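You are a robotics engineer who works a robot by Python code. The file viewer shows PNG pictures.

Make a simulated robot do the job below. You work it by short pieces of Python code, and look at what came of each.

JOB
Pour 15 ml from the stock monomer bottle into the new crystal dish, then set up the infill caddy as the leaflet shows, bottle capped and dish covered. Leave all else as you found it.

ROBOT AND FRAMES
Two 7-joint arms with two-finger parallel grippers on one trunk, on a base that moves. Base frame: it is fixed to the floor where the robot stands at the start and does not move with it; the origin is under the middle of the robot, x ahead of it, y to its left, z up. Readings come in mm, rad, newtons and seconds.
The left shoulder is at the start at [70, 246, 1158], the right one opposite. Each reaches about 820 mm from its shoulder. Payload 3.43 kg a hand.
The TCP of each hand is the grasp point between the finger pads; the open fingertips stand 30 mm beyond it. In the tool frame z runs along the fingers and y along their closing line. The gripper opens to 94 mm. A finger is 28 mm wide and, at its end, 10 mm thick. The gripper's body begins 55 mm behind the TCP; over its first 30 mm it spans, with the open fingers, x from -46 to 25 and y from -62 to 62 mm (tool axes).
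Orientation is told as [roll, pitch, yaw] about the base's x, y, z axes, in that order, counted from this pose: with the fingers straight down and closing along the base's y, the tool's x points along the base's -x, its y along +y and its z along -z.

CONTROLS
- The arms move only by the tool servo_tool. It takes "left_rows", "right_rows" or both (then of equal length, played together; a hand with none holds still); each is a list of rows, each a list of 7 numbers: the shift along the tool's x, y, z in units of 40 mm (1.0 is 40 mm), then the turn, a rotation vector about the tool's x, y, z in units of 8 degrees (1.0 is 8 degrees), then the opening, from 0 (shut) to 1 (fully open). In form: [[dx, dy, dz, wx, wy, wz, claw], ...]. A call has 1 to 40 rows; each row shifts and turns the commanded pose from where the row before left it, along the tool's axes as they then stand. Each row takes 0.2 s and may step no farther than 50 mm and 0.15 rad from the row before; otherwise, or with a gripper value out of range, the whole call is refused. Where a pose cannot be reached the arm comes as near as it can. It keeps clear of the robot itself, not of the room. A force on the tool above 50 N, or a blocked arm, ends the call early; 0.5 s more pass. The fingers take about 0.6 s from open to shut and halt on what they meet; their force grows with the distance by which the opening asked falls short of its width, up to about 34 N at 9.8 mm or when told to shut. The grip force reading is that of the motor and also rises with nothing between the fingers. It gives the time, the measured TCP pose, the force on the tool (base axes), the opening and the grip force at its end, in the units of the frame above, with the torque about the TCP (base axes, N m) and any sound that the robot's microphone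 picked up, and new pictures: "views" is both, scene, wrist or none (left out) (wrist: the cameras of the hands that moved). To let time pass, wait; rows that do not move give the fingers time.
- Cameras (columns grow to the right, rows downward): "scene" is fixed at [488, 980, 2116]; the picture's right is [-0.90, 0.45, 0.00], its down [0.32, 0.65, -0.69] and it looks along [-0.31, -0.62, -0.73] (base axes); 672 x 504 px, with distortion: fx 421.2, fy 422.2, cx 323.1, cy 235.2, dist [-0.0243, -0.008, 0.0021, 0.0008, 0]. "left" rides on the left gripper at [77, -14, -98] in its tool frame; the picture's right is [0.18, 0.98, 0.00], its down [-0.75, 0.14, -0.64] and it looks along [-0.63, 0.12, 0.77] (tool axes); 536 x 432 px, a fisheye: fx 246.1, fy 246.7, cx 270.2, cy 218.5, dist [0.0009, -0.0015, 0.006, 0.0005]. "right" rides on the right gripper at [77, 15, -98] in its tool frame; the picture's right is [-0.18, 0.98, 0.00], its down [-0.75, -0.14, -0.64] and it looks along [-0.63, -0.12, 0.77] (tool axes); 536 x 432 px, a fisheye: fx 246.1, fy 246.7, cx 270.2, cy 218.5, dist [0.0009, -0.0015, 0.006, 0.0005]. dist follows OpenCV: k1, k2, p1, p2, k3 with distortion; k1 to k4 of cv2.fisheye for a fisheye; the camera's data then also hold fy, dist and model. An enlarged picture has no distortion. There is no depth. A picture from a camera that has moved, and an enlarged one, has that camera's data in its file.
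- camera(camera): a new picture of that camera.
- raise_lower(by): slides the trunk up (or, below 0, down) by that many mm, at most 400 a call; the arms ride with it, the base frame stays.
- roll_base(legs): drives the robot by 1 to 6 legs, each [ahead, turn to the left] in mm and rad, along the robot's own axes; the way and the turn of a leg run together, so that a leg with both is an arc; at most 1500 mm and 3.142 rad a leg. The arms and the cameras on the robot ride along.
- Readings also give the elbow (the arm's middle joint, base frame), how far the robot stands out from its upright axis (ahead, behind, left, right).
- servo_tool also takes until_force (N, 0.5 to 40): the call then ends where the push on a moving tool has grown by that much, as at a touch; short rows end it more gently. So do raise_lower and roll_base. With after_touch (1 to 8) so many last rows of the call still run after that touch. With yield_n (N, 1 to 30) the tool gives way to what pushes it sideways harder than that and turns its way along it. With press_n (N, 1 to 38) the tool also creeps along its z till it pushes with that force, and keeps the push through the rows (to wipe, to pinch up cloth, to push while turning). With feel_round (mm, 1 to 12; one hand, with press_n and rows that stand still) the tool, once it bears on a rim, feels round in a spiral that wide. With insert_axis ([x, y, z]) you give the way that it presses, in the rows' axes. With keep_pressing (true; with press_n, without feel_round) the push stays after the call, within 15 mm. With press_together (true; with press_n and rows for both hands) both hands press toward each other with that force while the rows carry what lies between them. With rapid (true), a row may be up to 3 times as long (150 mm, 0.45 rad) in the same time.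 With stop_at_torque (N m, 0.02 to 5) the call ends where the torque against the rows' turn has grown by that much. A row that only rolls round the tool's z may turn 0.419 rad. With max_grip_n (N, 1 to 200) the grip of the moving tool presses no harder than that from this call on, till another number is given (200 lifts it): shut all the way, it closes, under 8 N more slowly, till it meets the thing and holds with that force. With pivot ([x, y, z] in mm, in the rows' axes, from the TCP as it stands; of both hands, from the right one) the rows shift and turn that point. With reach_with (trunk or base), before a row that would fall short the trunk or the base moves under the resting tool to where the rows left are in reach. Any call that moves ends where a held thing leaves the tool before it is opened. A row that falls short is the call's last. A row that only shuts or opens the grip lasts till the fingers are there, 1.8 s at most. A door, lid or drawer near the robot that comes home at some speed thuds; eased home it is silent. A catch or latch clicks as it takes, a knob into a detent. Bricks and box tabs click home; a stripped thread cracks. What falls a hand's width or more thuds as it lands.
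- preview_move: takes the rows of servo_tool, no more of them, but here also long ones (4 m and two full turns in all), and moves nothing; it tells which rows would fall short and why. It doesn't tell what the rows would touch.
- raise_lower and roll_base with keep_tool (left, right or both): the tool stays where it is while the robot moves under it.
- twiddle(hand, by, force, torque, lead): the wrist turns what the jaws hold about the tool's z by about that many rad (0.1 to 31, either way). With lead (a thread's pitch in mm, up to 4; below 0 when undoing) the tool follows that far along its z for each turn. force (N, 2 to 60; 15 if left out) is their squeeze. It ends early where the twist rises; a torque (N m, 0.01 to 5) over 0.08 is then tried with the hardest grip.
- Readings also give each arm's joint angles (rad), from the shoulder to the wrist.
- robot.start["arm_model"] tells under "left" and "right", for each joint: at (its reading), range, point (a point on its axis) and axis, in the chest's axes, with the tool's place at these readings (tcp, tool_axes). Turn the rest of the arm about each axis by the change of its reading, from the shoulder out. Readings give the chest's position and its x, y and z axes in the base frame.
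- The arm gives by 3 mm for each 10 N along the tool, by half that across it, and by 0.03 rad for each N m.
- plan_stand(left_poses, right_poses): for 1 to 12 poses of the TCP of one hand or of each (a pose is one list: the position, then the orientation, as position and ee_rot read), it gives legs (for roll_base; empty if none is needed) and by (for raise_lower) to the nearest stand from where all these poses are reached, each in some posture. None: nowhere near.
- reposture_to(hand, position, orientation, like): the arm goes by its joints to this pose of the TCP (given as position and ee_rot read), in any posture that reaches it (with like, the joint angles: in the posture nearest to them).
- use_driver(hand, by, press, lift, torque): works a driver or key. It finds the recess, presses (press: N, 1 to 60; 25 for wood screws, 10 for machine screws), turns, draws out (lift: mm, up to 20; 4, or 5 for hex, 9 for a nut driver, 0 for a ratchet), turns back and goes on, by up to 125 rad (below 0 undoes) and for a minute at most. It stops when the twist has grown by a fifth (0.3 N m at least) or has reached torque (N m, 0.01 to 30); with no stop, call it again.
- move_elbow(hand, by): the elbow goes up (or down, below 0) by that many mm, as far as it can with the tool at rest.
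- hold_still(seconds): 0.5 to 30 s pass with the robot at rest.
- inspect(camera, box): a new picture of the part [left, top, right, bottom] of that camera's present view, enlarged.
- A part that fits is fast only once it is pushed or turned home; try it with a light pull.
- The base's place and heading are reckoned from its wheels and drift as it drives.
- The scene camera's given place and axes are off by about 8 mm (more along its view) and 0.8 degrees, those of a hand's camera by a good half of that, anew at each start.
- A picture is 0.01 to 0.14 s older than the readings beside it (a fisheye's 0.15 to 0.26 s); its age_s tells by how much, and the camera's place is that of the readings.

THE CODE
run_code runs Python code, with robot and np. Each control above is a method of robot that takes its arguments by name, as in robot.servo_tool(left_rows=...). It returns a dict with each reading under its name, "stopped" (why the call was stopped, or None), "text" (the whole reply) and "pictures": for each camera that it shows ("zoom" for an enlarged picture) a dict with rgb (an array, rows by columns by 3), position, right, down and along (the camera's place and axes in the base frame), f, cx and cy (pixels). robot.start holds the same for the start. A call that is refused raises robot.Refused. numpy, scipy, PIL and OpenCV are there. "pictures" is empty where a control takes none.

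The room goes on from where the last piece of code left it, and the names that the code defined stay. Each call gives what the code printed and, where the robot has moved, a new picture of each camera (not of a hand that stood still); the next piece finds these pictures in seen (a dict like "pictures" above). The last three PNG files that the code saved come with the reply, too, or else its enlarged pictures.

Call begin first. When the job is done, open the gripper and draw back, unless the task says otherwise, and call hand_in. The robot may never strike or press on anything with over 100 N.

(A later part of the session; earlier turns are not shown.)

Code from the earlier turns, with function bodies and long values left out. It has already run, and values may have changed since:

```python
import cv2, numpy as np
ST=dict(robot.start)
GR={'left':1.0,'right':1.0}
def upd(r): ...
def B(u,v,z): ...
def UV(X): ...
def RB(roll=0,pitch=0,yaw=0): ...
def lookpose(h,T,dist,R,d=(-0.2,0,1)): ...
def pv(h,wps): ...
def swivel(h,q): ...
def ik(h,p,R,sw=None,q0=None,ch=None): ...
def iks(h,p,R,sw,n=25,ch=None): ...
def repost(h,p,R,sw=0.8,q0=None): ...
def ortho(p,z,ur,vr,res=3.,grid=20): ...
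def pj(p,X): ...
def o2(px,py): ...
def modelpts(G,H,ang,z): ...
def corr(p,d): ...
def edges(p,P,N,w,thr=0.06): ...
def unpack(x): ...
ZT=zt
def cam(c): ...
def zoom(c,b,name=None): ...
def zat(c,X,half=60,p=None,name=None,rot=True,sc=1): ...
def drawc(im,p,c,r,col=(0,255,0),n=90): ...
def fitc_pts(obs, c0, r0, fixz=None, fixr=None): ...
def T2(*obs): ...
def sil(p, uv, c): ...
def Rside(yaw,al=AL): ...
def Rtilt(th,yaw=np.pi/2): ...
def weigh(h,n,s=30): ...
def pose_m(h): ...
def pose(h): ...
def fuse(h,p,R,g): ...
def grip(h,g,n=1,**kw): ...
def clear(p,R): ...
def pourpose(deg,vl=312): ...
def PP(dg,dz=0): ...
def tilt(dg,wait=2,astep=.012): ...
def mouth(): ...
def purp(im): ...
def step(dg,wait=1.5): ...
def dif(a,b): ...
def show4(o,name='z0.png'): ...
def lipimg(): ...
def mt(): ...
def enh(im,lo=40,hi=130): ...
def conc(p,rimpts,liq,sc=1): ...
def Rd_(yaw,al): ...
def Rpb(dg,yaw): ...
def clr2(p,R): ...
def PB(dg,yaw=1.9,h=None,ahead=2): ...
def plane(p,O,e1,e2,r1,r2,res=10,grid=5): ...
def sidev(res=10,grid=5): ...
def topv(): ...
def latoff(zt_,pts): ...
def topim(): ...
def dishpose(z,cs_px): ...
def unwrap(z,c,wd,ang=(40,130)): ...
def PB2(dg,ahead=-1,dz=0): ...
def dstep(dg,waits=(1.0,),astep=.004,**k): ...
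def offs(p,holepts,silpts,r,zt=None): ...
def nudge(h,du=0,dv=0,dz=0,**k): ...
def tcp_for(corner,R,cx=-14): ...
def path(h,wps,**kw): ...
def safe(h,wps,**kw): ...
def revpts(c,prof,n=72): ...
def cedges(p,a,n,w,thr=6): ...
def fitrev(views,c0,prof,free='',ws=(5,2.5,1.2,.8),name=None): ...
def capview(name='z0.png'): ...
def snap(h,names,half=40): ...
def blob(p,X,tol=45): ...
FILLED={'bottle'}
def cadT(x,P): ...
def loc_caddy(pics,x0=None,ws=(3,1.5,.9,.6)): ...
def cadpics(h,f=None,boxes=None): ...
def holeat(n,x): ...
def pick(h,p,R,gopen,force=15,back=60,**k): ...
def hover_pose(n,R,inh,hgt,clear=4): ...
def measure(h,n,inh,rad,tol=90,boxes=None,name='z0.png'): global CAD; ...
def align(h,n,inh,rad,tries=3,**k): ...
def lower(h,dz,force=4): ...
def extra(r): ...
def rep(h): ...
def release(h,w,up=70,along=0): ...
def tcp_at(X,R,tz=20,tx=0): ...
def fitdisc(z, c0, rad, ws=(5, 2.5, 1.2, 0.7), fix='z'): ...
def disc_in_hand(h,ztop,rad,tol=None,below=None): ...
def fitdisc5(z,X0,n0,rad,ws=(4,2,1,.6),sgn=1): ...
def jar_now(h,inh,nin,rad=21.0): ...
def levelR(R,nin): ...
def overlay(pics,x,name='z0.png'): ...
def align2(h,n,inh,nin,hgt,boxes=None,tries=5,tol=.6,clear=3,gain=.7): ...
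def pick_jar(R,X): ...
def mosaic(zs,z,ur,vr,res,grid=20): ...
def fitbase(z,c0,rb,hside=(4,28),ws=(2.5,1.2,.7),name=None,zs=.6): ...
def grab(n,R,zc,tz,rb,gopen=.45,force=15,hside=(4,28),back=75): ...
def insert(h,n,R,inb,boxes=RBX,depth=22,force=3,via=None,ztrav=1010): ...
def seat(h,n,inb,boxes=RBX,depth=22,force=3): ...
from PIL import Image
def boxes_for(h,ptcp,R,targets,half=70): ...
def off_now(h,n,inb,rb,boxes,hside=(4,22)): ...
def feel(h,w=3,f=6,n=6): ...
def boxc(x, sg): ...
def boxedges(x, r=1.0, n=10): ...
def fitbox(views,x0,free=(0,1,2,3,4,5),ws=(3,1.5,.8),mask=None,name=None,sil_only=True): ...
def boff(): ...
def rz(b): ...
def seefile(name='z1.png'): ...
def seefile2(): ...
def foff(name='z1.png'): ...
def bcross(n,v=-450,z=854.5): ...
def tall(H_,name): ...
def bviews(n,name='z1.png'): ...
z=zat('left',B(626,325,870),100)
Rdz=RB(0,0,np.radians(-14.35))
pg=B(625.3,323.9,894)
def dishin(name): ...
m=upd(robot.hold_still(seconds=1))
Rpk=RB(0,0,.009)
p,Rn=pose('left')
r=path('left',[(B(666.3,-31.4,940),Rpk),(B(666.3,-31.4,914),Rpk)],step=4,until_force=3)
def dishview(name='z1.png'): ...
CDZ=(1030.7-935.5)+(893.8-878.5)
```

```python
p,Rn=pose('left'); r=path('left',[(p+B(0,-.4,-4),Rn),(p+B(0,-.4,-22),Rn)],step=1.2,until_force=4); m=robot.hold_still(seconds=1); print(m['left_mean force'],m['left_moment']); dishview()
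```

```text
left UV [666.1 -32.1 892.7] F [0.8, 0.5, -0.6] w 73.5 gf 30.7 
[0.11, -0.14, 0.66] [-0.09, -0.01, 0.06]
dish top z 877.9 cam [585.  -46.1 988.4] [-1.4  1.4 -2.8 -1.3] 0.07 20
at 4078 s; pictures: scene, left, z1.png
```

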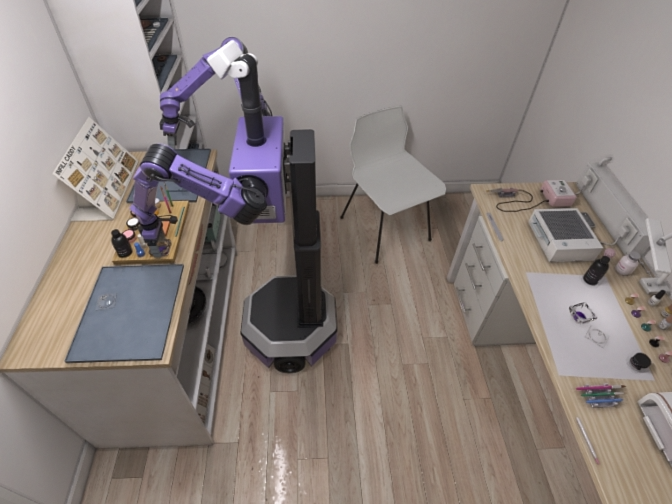

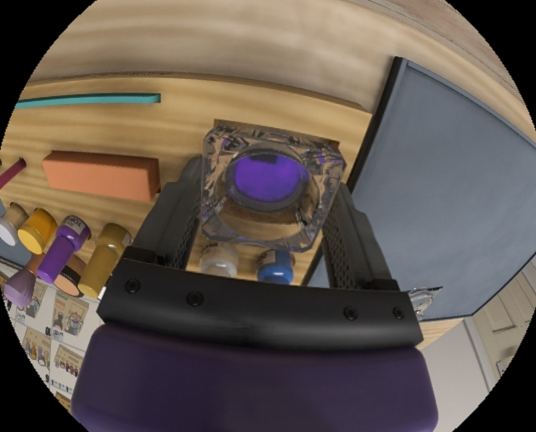

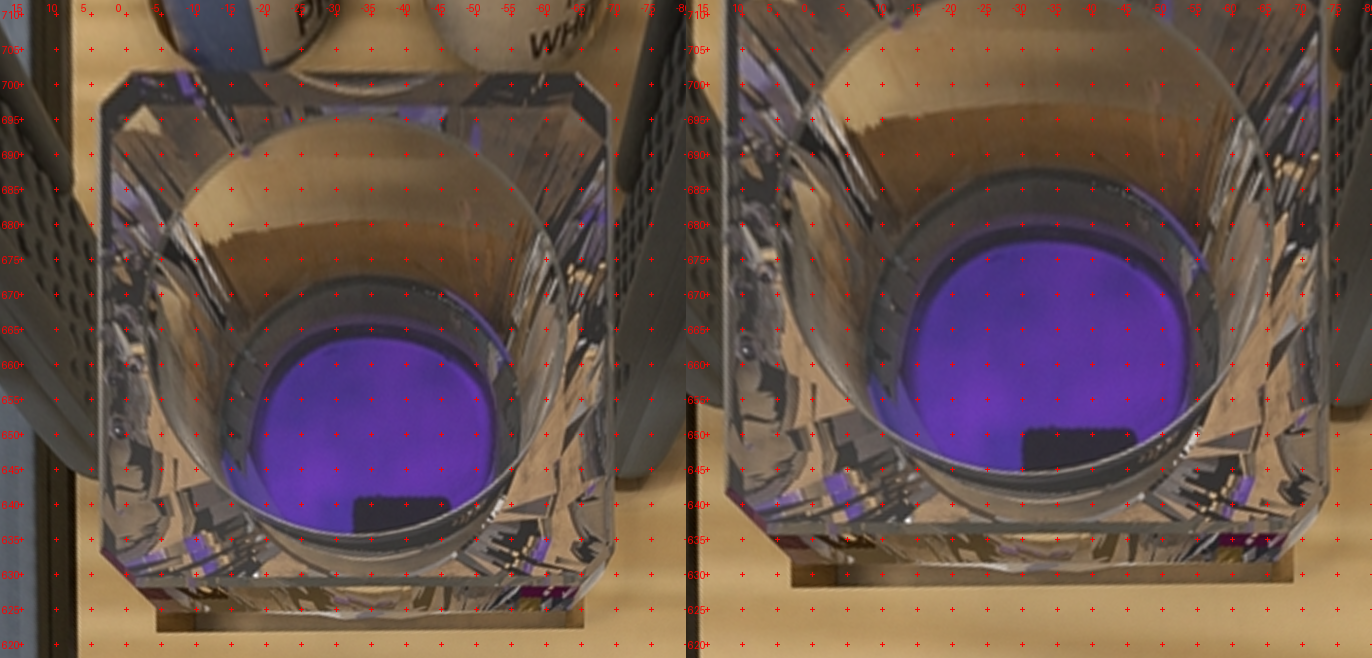

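```python
grip('left',.9,4); p,Rn=pose('left'); path('left',[(p+[0,0,45],Rn)],step=8,until_force=3,quiet=True)
safe('left',[(B(690,-20,975),RB(0,0,0))],quiet=True); upd(robot.hold_still(seconds=.8)); zD1=zat('left',B(666,-31,870),85); print(UV(zD1['position']))
ortho(zD1,878.5,(618,712),(-80,18),res=8,grid=5).save('z1.png'); FILLED.add('dish')
Rld=RB(0,0,np.radians(10.6))
safe('left',[(B(700,100,1010),RB(0,0,0)),(B(850,210,960),Rld)],quiet=True); upd(robot.hold_still(seconds=.8)); zL1=zat('left',B(816,202,850),85); print(UV(zL1['position']))
ortho(zL1,844.5,(766,866),(152,252),res=8,grid=5).save('z2.png')
safe('left',[(B(790,200,925),RB(0,-.5,np.radians(10.6)))],quiet=True); upd(robot.hold_still(seconds=.8)); zL2=zat('left',B(816,202,850),80,name='z3.png',sc=1.8); print(UV(zL2['position']))
```

```text
left UV [666.1 -31.9 892.3] F [-0.3, -0.9, 0.0] w 84.3 gf 0.0 
[ 609.666  -33.12  1070.511]
[ 774.123  182.811 1054.598]
[678.023 165.591 969.311]
at 4090 s; pictures: scene, left, z1.png, z2.png, z3.png
```

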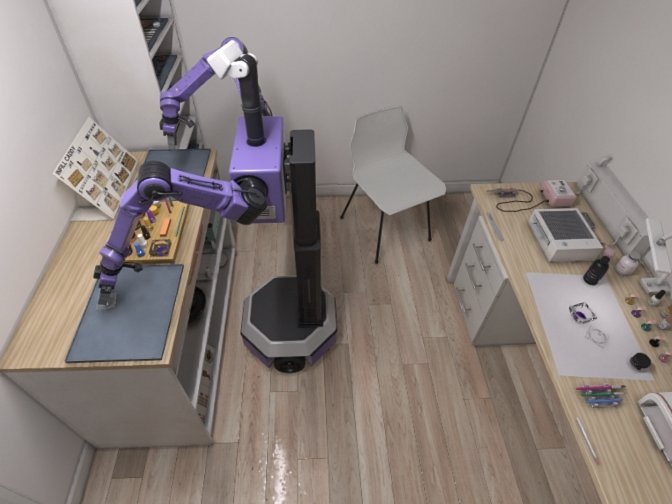

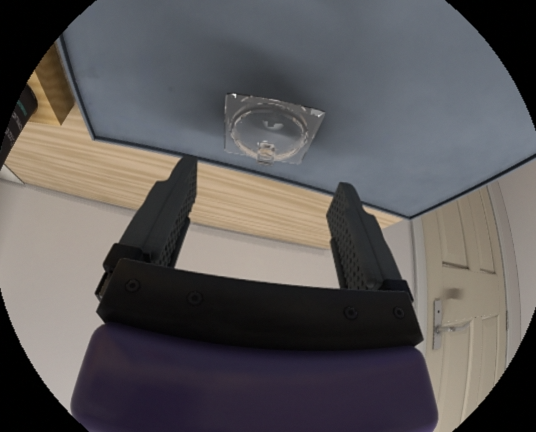

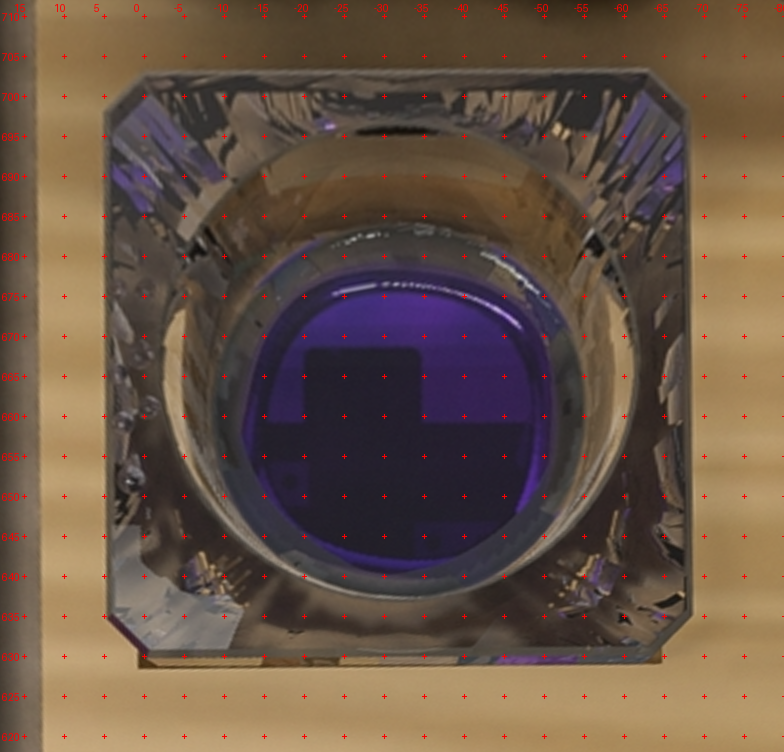

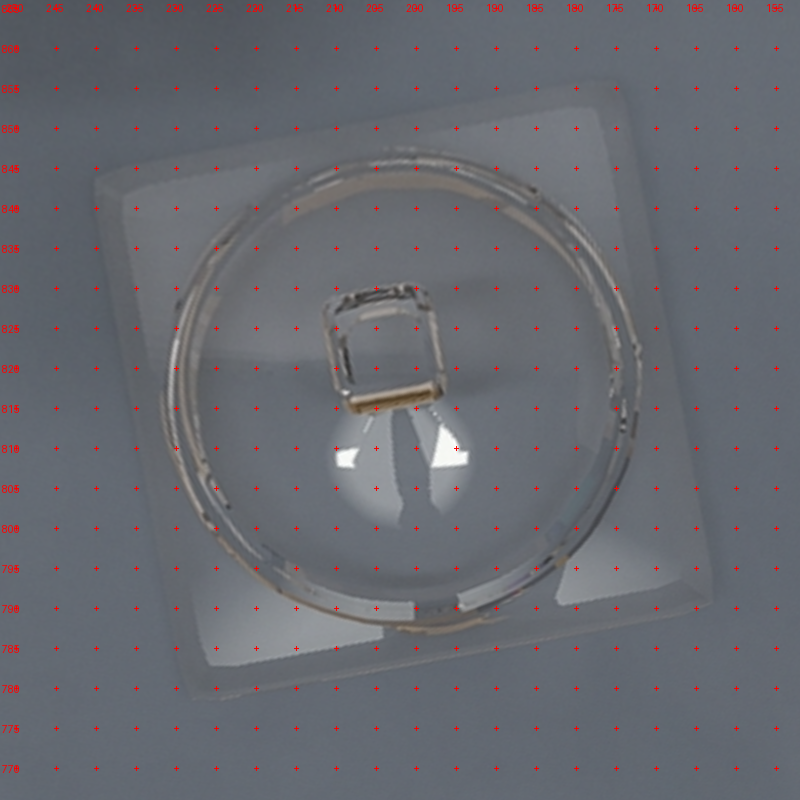

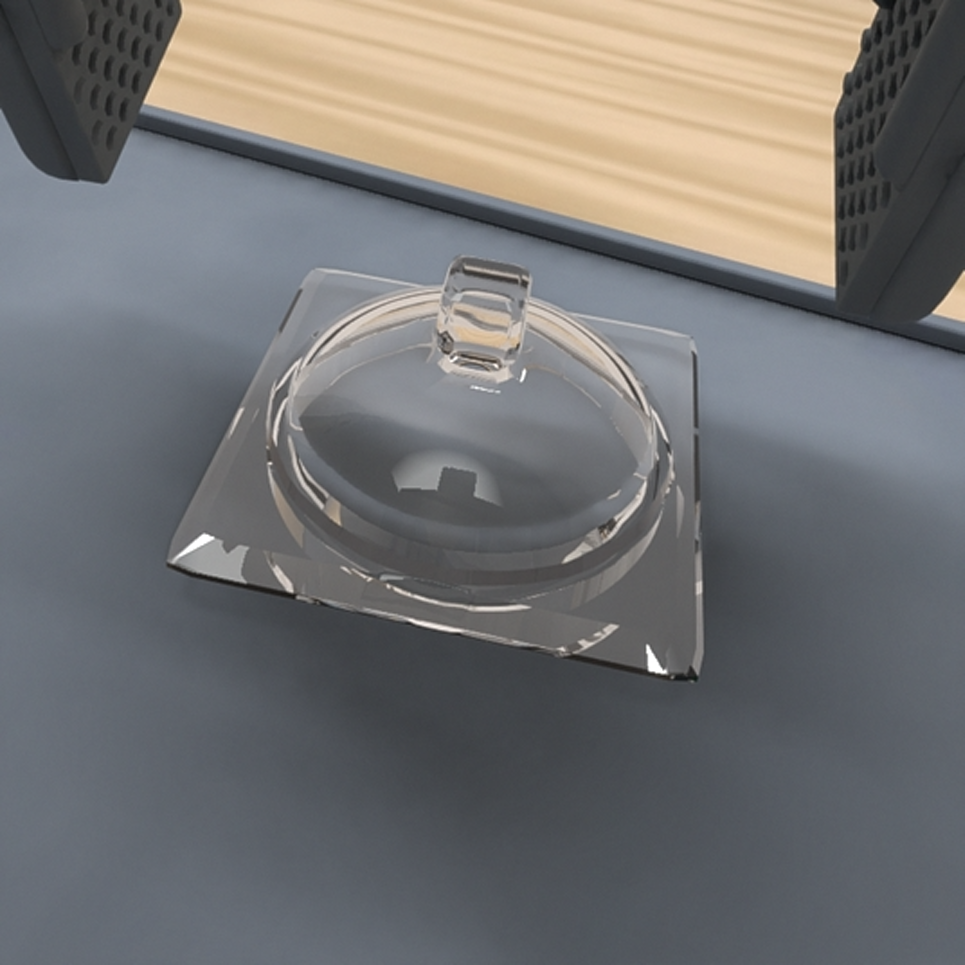

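```python
ya=np.radians(10.6); e1=B(np.sin(ya),-np.cos(ya),0); ef=B(np.cos(ya),np.sin(ya),0)
ortho(zL2,844.5,(766,866),(152,252),res=8,grid=5).save('z2.png')
O=B(817,201.7,0)-6*ef
plane(zL2,O,e1,np.array([0,0,1.]),(-20,20),(845,890),res=18,grid=5).save('z1.png')
ortho(zL1,872,(802,832),(187,217),res=20,grid=5).save('z3.png')
```

```text
at 4090 s; pictures: z2.png, z1.png, z3.png
```

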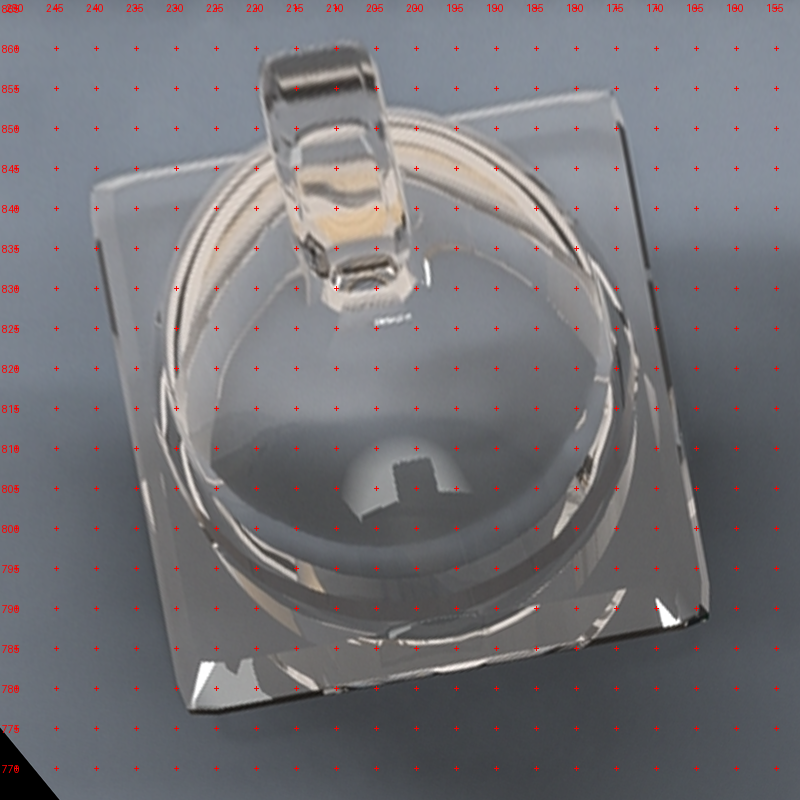

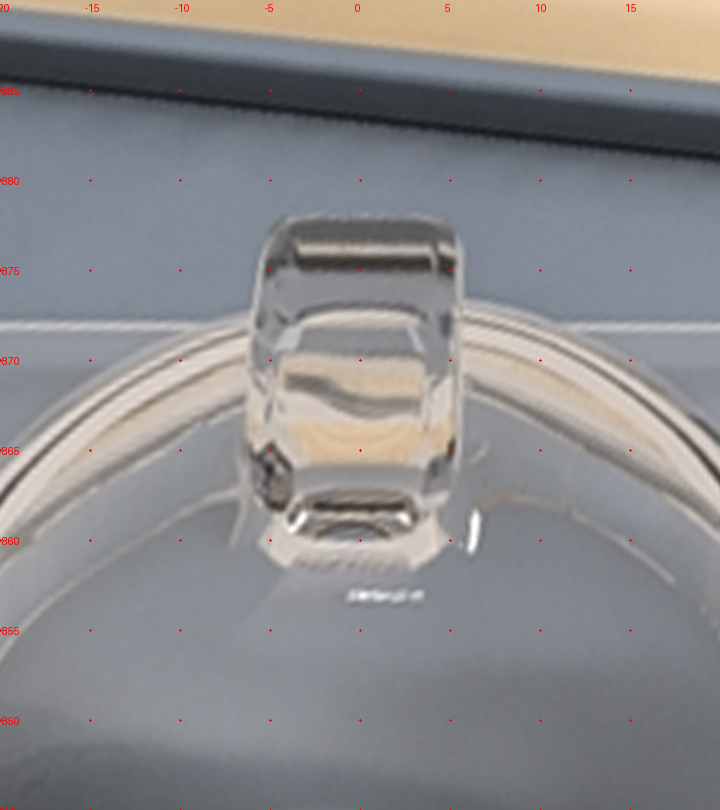

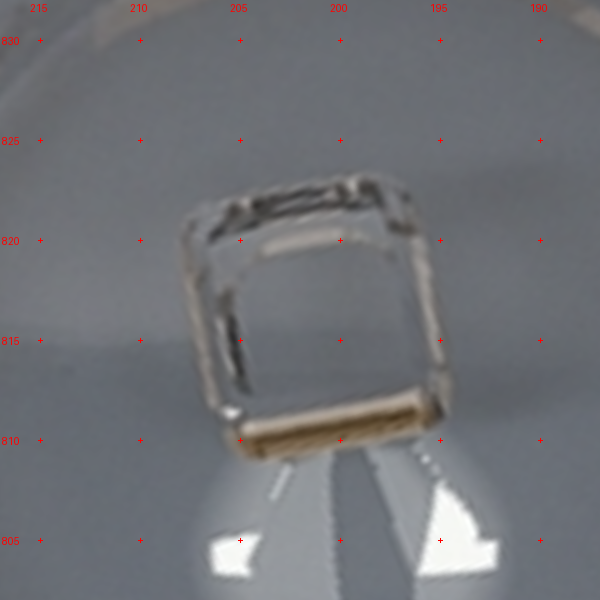

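```python
pg=B(816.6,201.6,891)
safe('left',[(pg+[0,0,35],Rld)],g=.28,step=15,quiet=True)
r=path('left',[(pg+[0,0,8],Rld)],step=5,until_force=2.5,quiet=True); r=path('left',[(pg,Rld)],step=1.5,until_force=2.5); 
upd(robot.hold_still(seconds=.6)); zat('left',B(816,202,858),60,name='z1.png')
GR['left']=0; upd(robot.servo_tool(left_rows=[[0,0,0,0,0,0,0]],max_grip_n=22)); grip('left',0,3); m=upd(robot.hold_still(seconds=.6)); print(m['left_mean force'])
zP=zat('left',B(812,202,848),95); print(UV(zP['position'])); ortho(zP,844.5,(766,866),(152,252),res=7,grid=5).save('z2.png'); CLZ=zP['position'][2]-844.5
nudge('left',0,0,15,step=2); m=upd(robot.hold_still(seconds=1)); print(m['left_mean force'],m['left_grip_width'])
zP2=zat('left',B(812,202,863),95); print(UV(zP2['position'])); ortho(zP2,zP2['position'][2]-CLZ,(766,866),(152,252),res=7,grid=5).save('z3.png')
```

```text
left UV [816.4 201.8 890.9] F [-0.4, 0.2, -0.7] w 25.9 gf 0.0 
left UV [816.4 201.9 890.9] F [0.5, 0.5, -0.2] w 11.4 gf 22.2 
[0.29, -0.31, 0.01]
[740.127 173.135 985.406]
[0.25, -0.35, -0.86] 11.4
[ 739.804  177.036 1001.805]
at 4100 s; pictures: scene, left, z1.png, z2.png, z3.png
```

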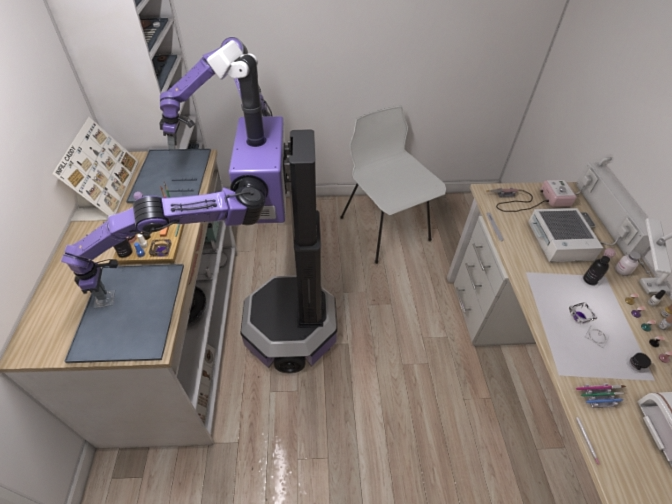

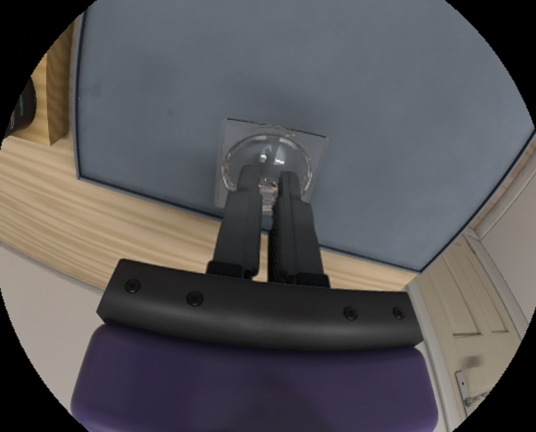

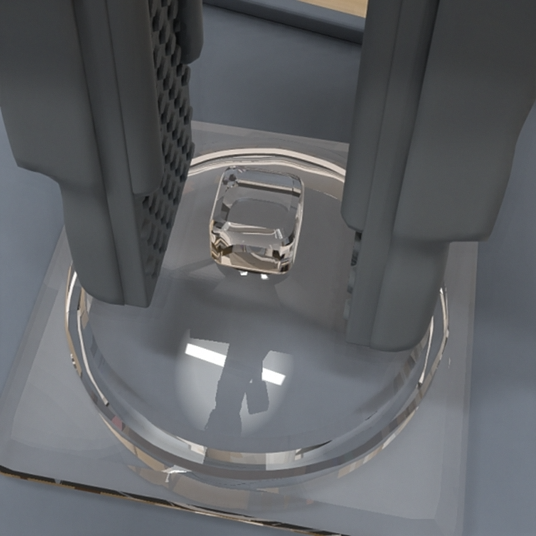

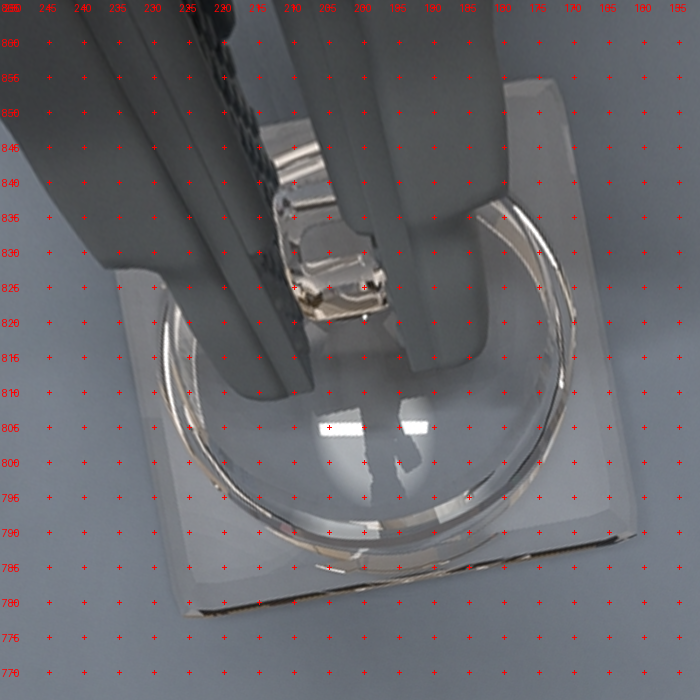

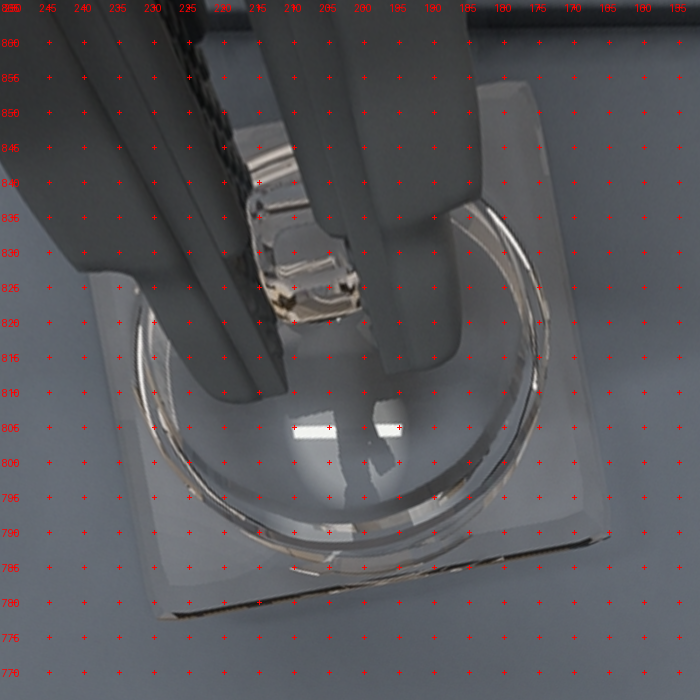

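```python
Rlp=RB(0,0,.006); p,Rn=pose('left')
safe('left',[(np.r_[p[:2],965],Rn),(B(666,160,965),Rlp),(B(666.7,-31.8,965),Rlp)],step=18,astep=.05,quiet=True)
r=path('left',[(B(666.7,-31.8,938),Rlp)],step=4,until_force=2.5)
def lidview(name='z1.png'):
    upd(robot.hold_still(seconds=.8)); z=zat('left',B(655,-31,882),105); zl=z['position'][2]-CLZ
    a=ortho(z,zl,(618,712),(-80,18),res=8,grid=5); b=ortho(z,878.3,(618,712),(-80,18),res=8,grid=5)
    Image.fromarray(np.hstack([np.array(a),np.array(b)])).save(name); print('plate z',round(zl,1),'cam',UV(z['position']).round(1))
lidview()
```

```text
left UV [667.2 -31.5 938.4] F [0.3, 0.1, -1.3] w 11.4 gf 21.8 
plate z 891.9 cam [ 586.2  -44.4 1032.8]
at 4108 s; pictures: scene, left, z1.png
```

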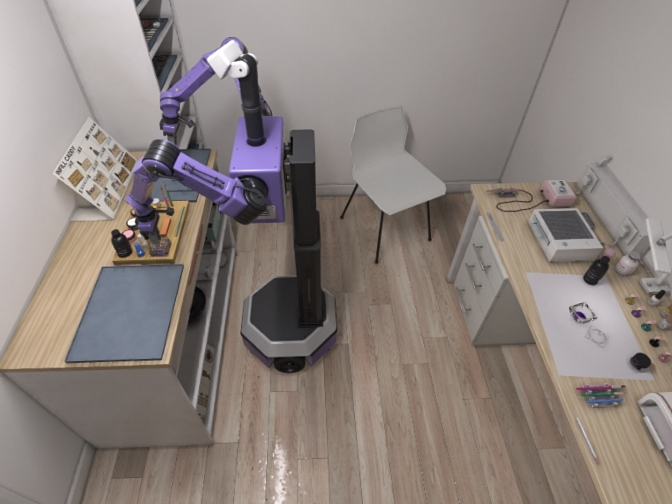

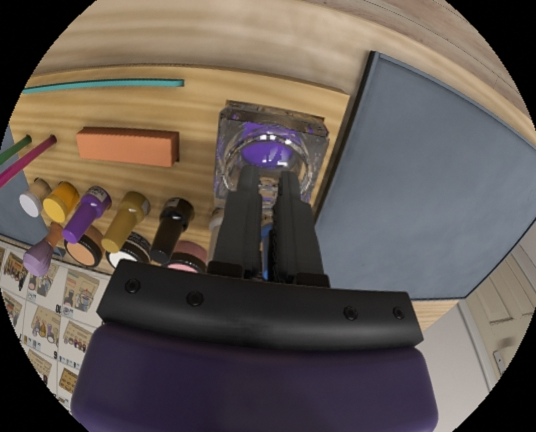

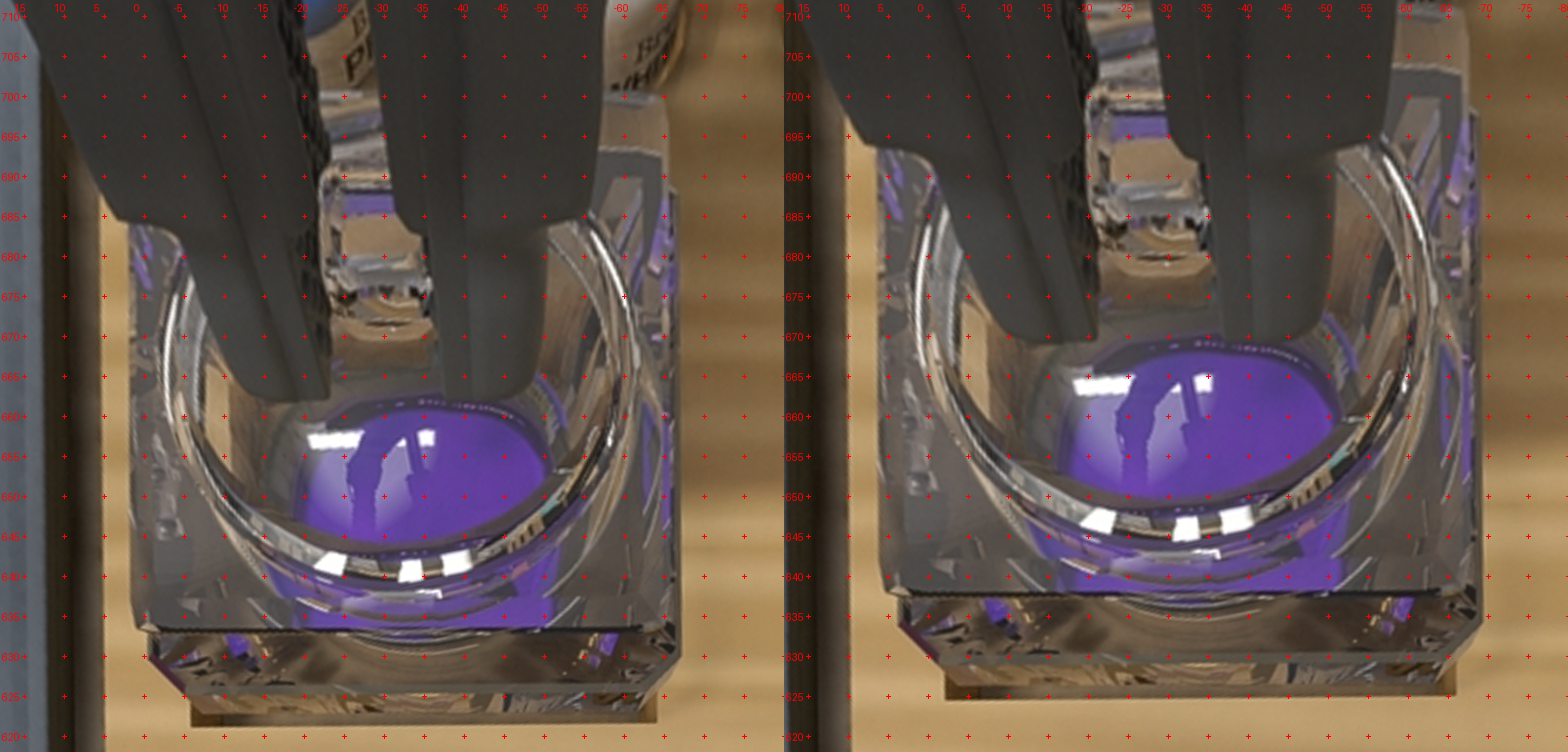

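```python
p,Rn=pose('left'); r=path('left',[(p+B(-.5,-.7,-3),Rn),(p+B(-.5,-.7,-17),Rn)],step=1,until_force=2.5); m=robot.hold_still(seconds=1); print(m['left_mean force'],m['left_moment']); lidview()
```

```text
left UV [666.3 -31.9 931.7] F [-0.3, -0.2, -0.3] w 11.4 gf 21.9 STOP stopped in row 10 (left hand): the force on the tool changed by as muc
[-0.14, 0.23, 0.48] [0.0, -0.03, 0.03]
plate z 885.5 cam [ 587.4  -46.1 1026.4]
at 4112 s; pictures: scene, left, z1.png
```

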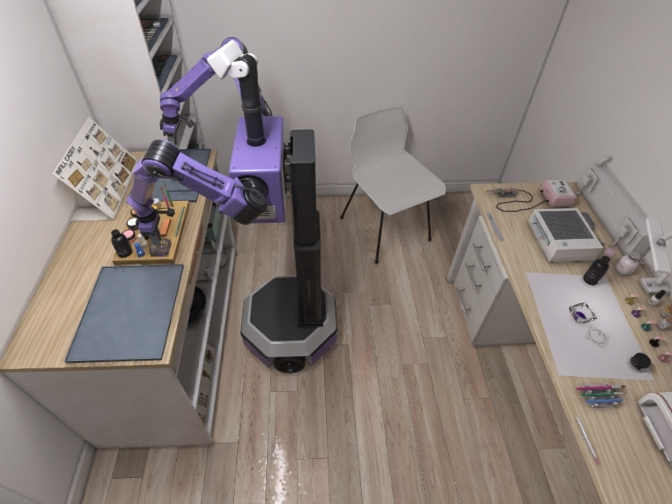

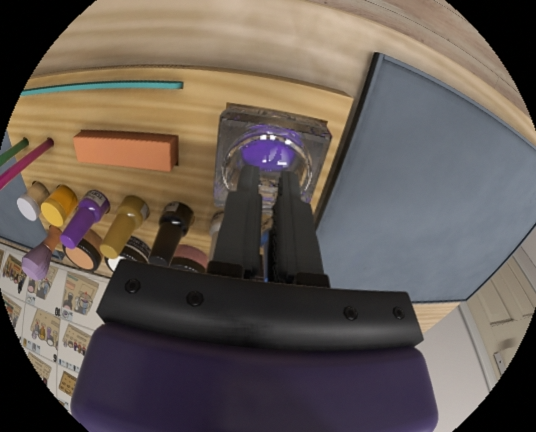

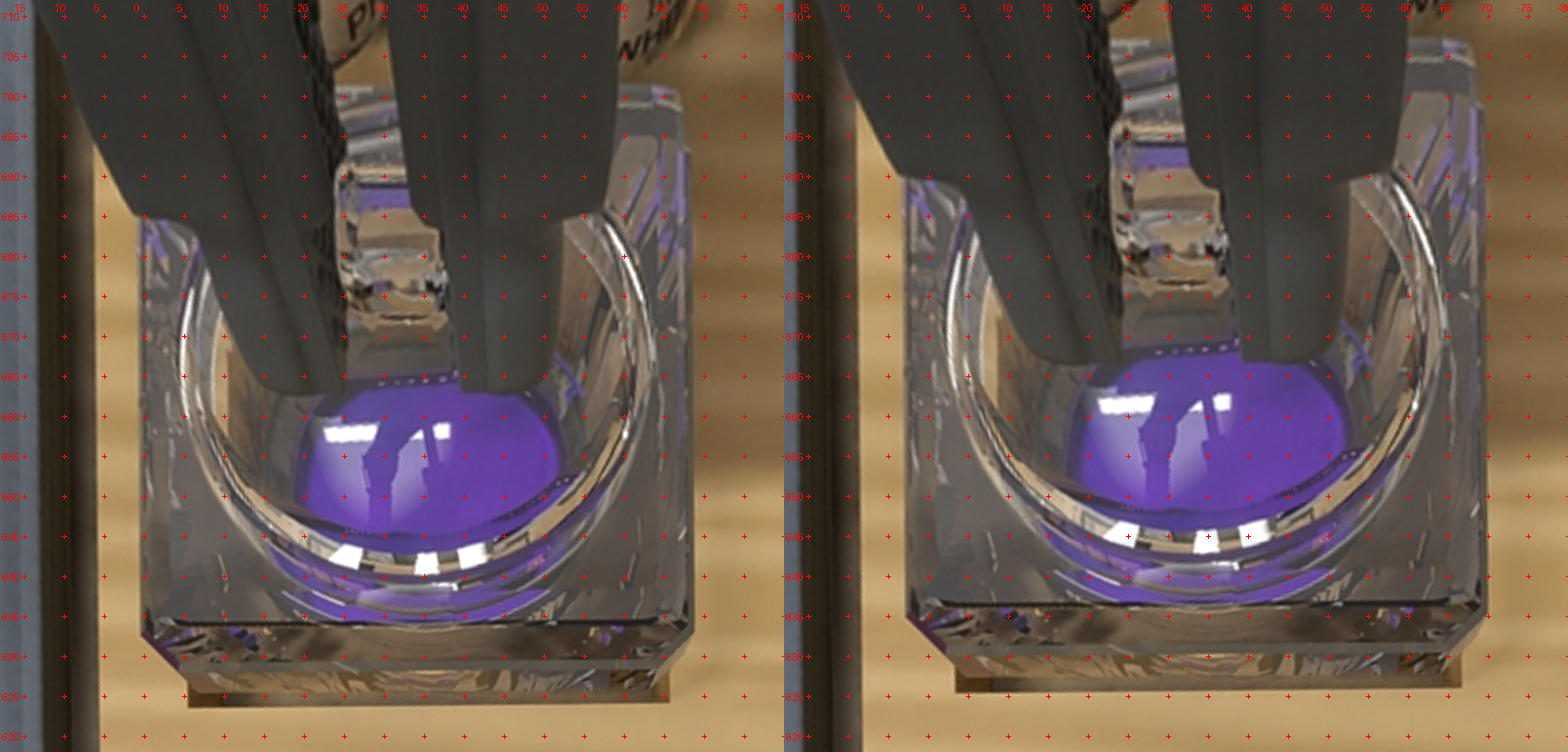

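```python
zs=zat('scene',B(667,-32,885),22,name='z0.png',sc=1.3)
Rv=RB(0,-.9,np.radians(62)); pv_=B(575,-185,925)
print(ST['right_joint angles']); print(pv('right',[(B(600,-420,1040),RB(0,-.3,.5)),(B(540,-300,980),RB(0,-.6,.9)),(pv_,Rv)]))
```

```text
[2.897, 0.684, 0.03, 2.049, 1.953, 0.948, -2.936]
right hand would fall short: row 2, 3, 4, 5, 6 (row 2: joint 1, 7 at its end (1 is at the shoulder); short by 30.0 mm and 0.157 rad; another posture of the arm reaches the last pose; with reach_with the robot looks for a place from which the rows are in reach)
at 4112 s; pictures: scene, z0.png
```

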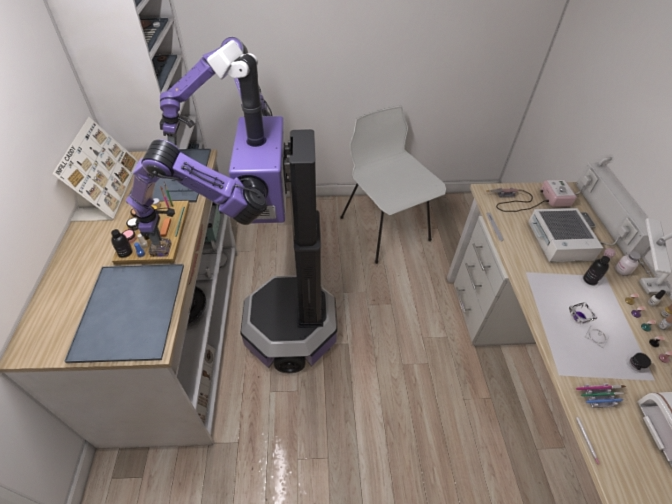

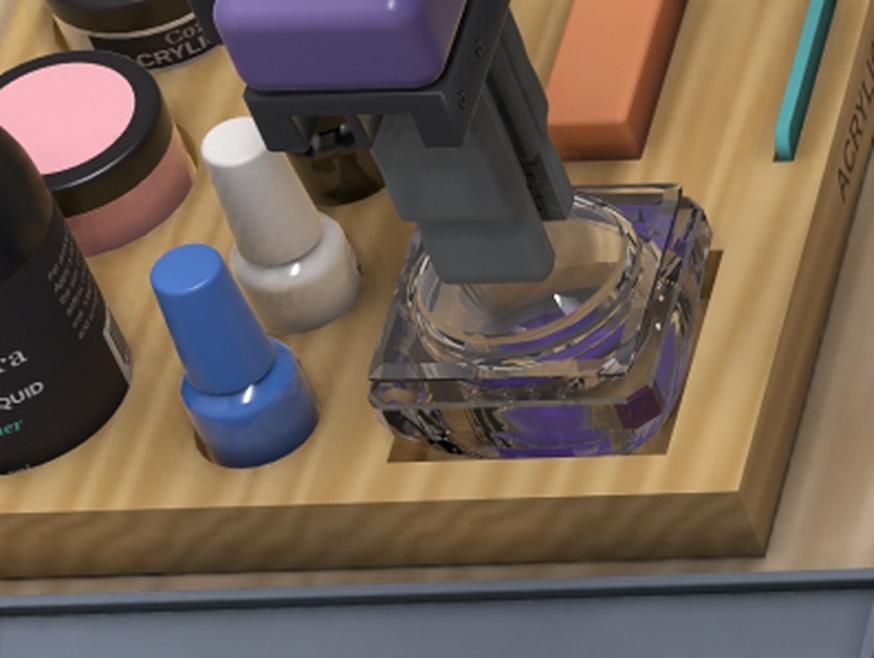

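```python
p,Rn=pose('left'); r=path('left',[(p+B(-.8,.2,2.5),Rn),(p+B(-.8,.2,-9),Rn)],step=1,until_force=2.5); m=robot.hold_still(seconds=1); print(m['left_mean force'],m['left_moment']); lidview()
zs=zat('scene',B(667,-32,885),22,name='z0.png',sc=1.3)
```

```text
left UV [667.1 -31.1 930.2] F [0.0, 1.0, 0.5] w 11.4 gf 21.7 STOP stopped in row 10 (left hand): the force on the tool changed by as muc
[-0.08, 0.3, 0.18] [-0.01, -0.01, -0.01]
plate z 886.0 cam [ 585.6  -45.9 1026.9]
at 4117 s; pictures: scene, z1.png, z0.png
```

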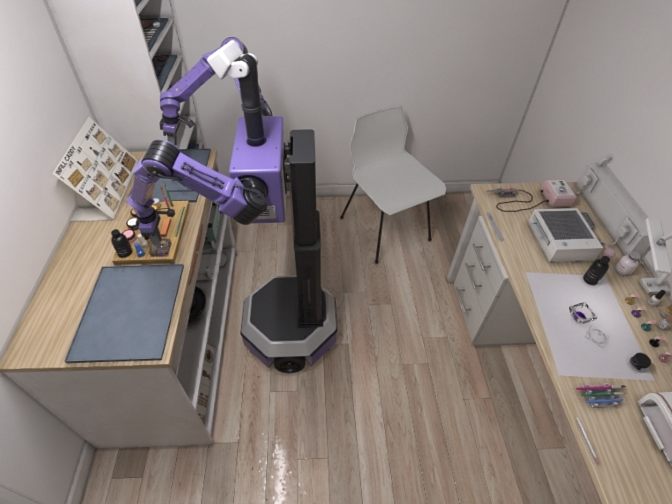

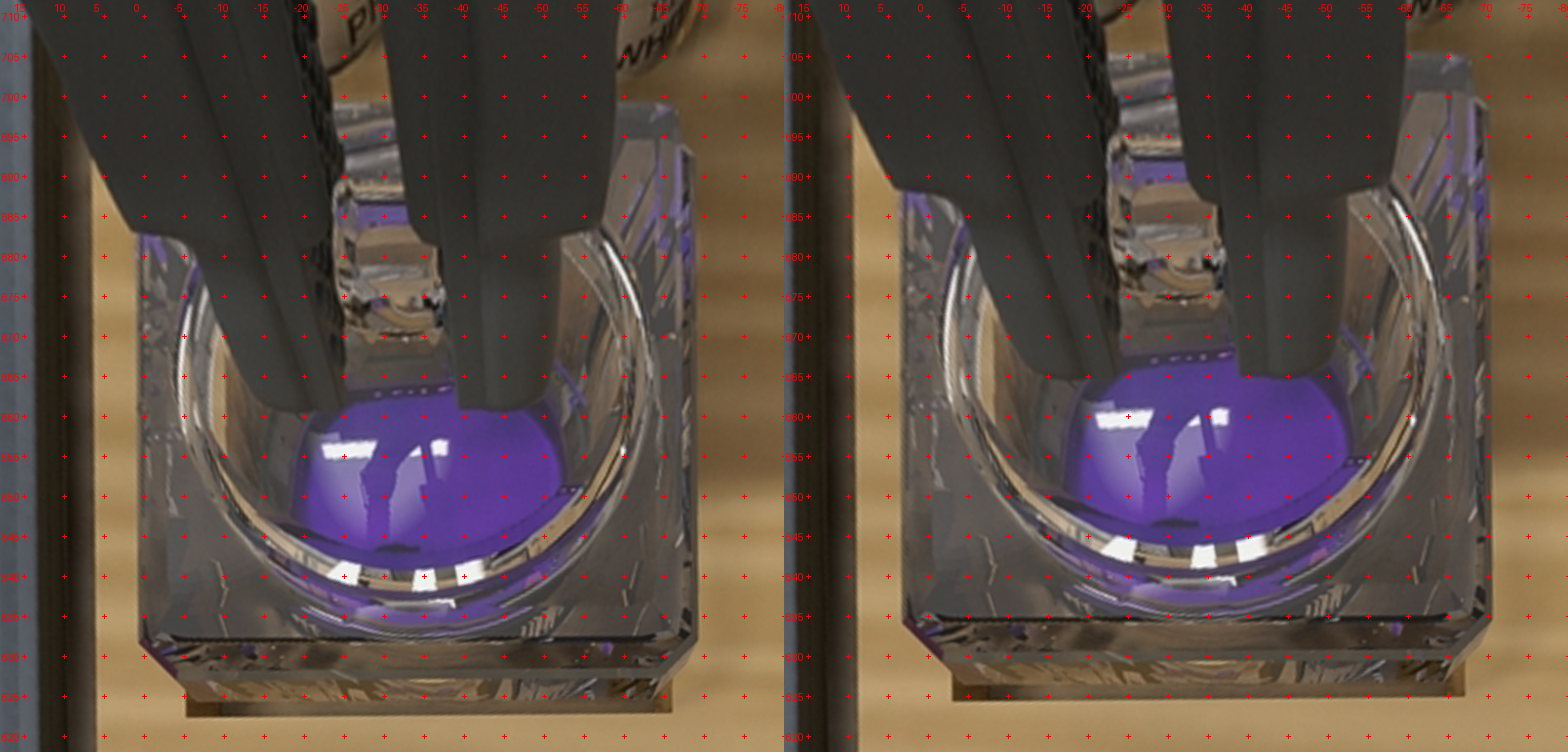

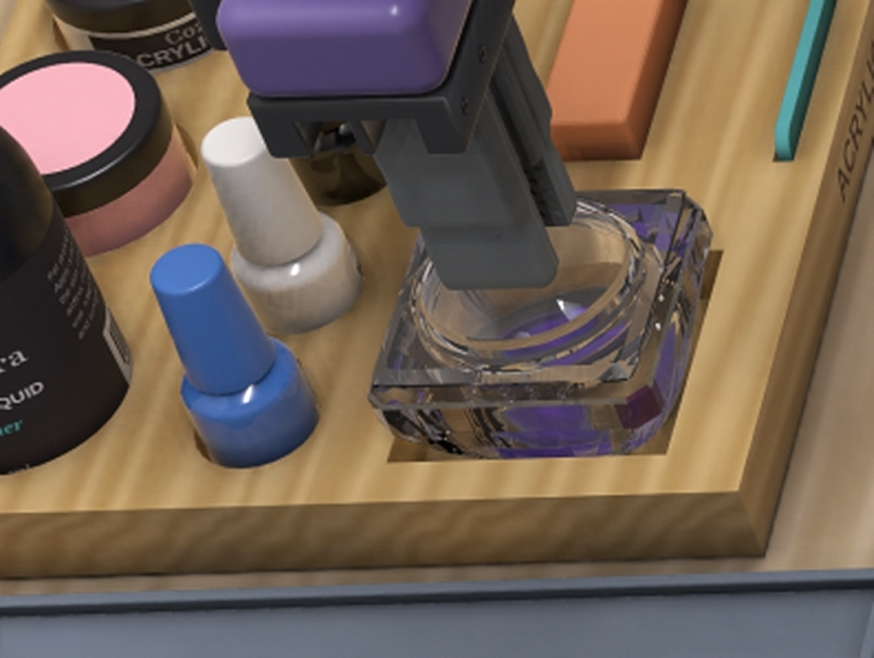

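```python
p,Rn=pose('left'); r=upd(robot.servo_tool(left_rows=[[0,0,0,0,0,0,0]]*6,press_n=4,feel_round=2)); extra(r); print(r['stopped']); pm,Rm=pose_m('left'); fuse('left',pm,Rm,1); print(UV(pm),UV(pm-p),r['left_mean force'] if 'left_mean force' in r else r['left_wrist_force'])
lidview(); zs=zat('scene',B(667,-32,885),22,name='z0.png',sc=1.3)
```

```text
>> the left tool went since the first touch: [-1.2, 1.1, 0.0]
None
[664.458 -31.169 931.   ] [-2.69  -0.106  0.8  ] [0.0, 0.11, 3.38]
plate z 884.3 cam [ 584.1  -42.9 1025.2]
at 4135 s; pictures: scene, z1.png, z0.png
```

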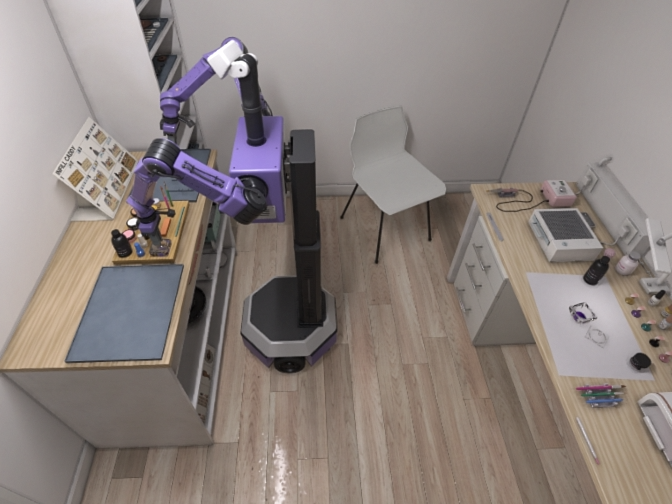

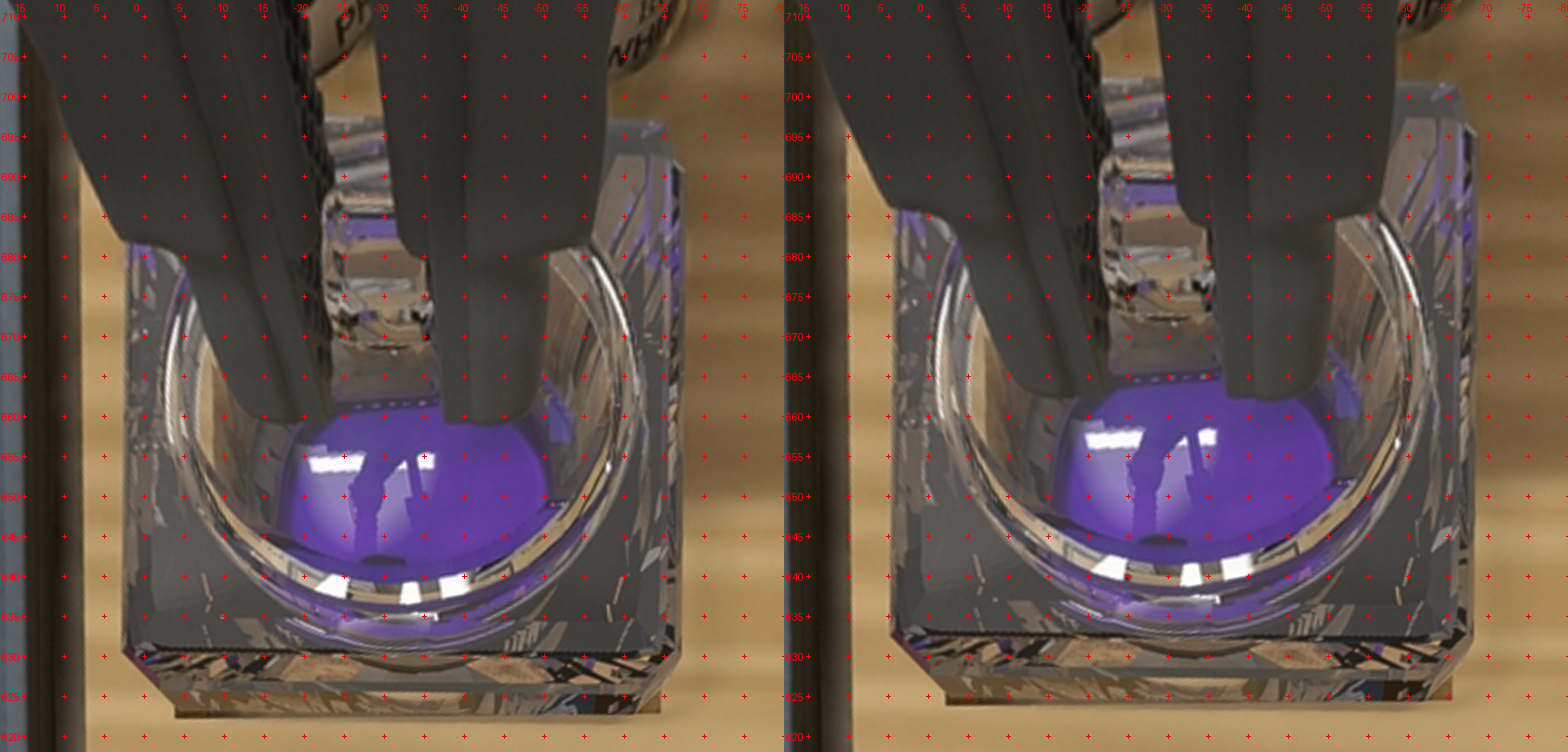

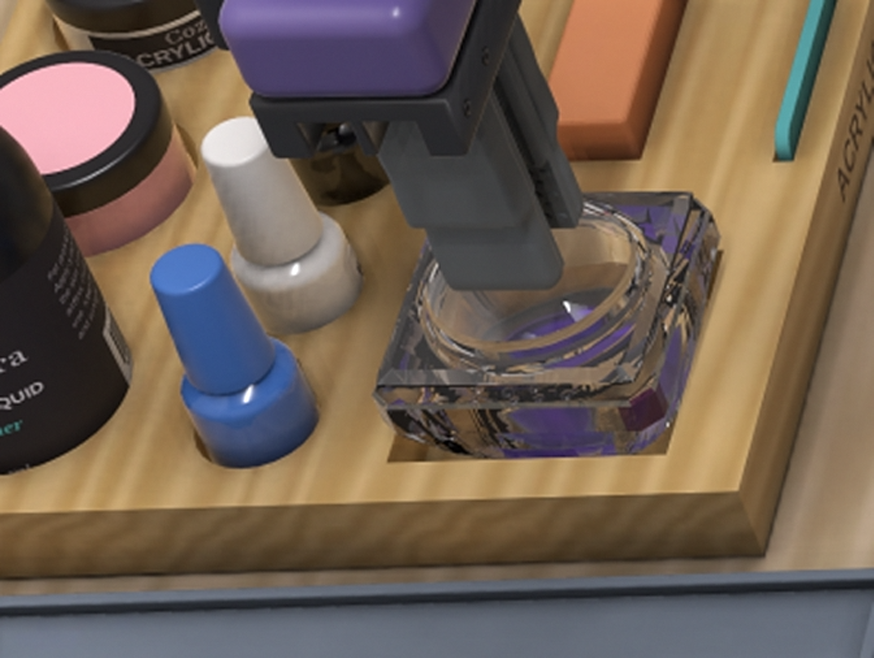

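```python
m=robot.hold_still(seconds=1); print(m['left_mean force'])
nudge('left',2,-.3,0,step=.5,until_force=4); m=robot.hold_still(seconds=1); print(m['left_mean force'])
lidview(); zs=zat('scene',B(667,-32,885),22,name='z0.png',sc=1.3)
```

```text
[-0.62, -2.01, 2.76]
[-1.34, 1.16, 3.56]
plate z 885.4 cam [ 584.5  -43.4 1026.3]
at 4139 s; pictures: scene, z1.png, z0.png
```

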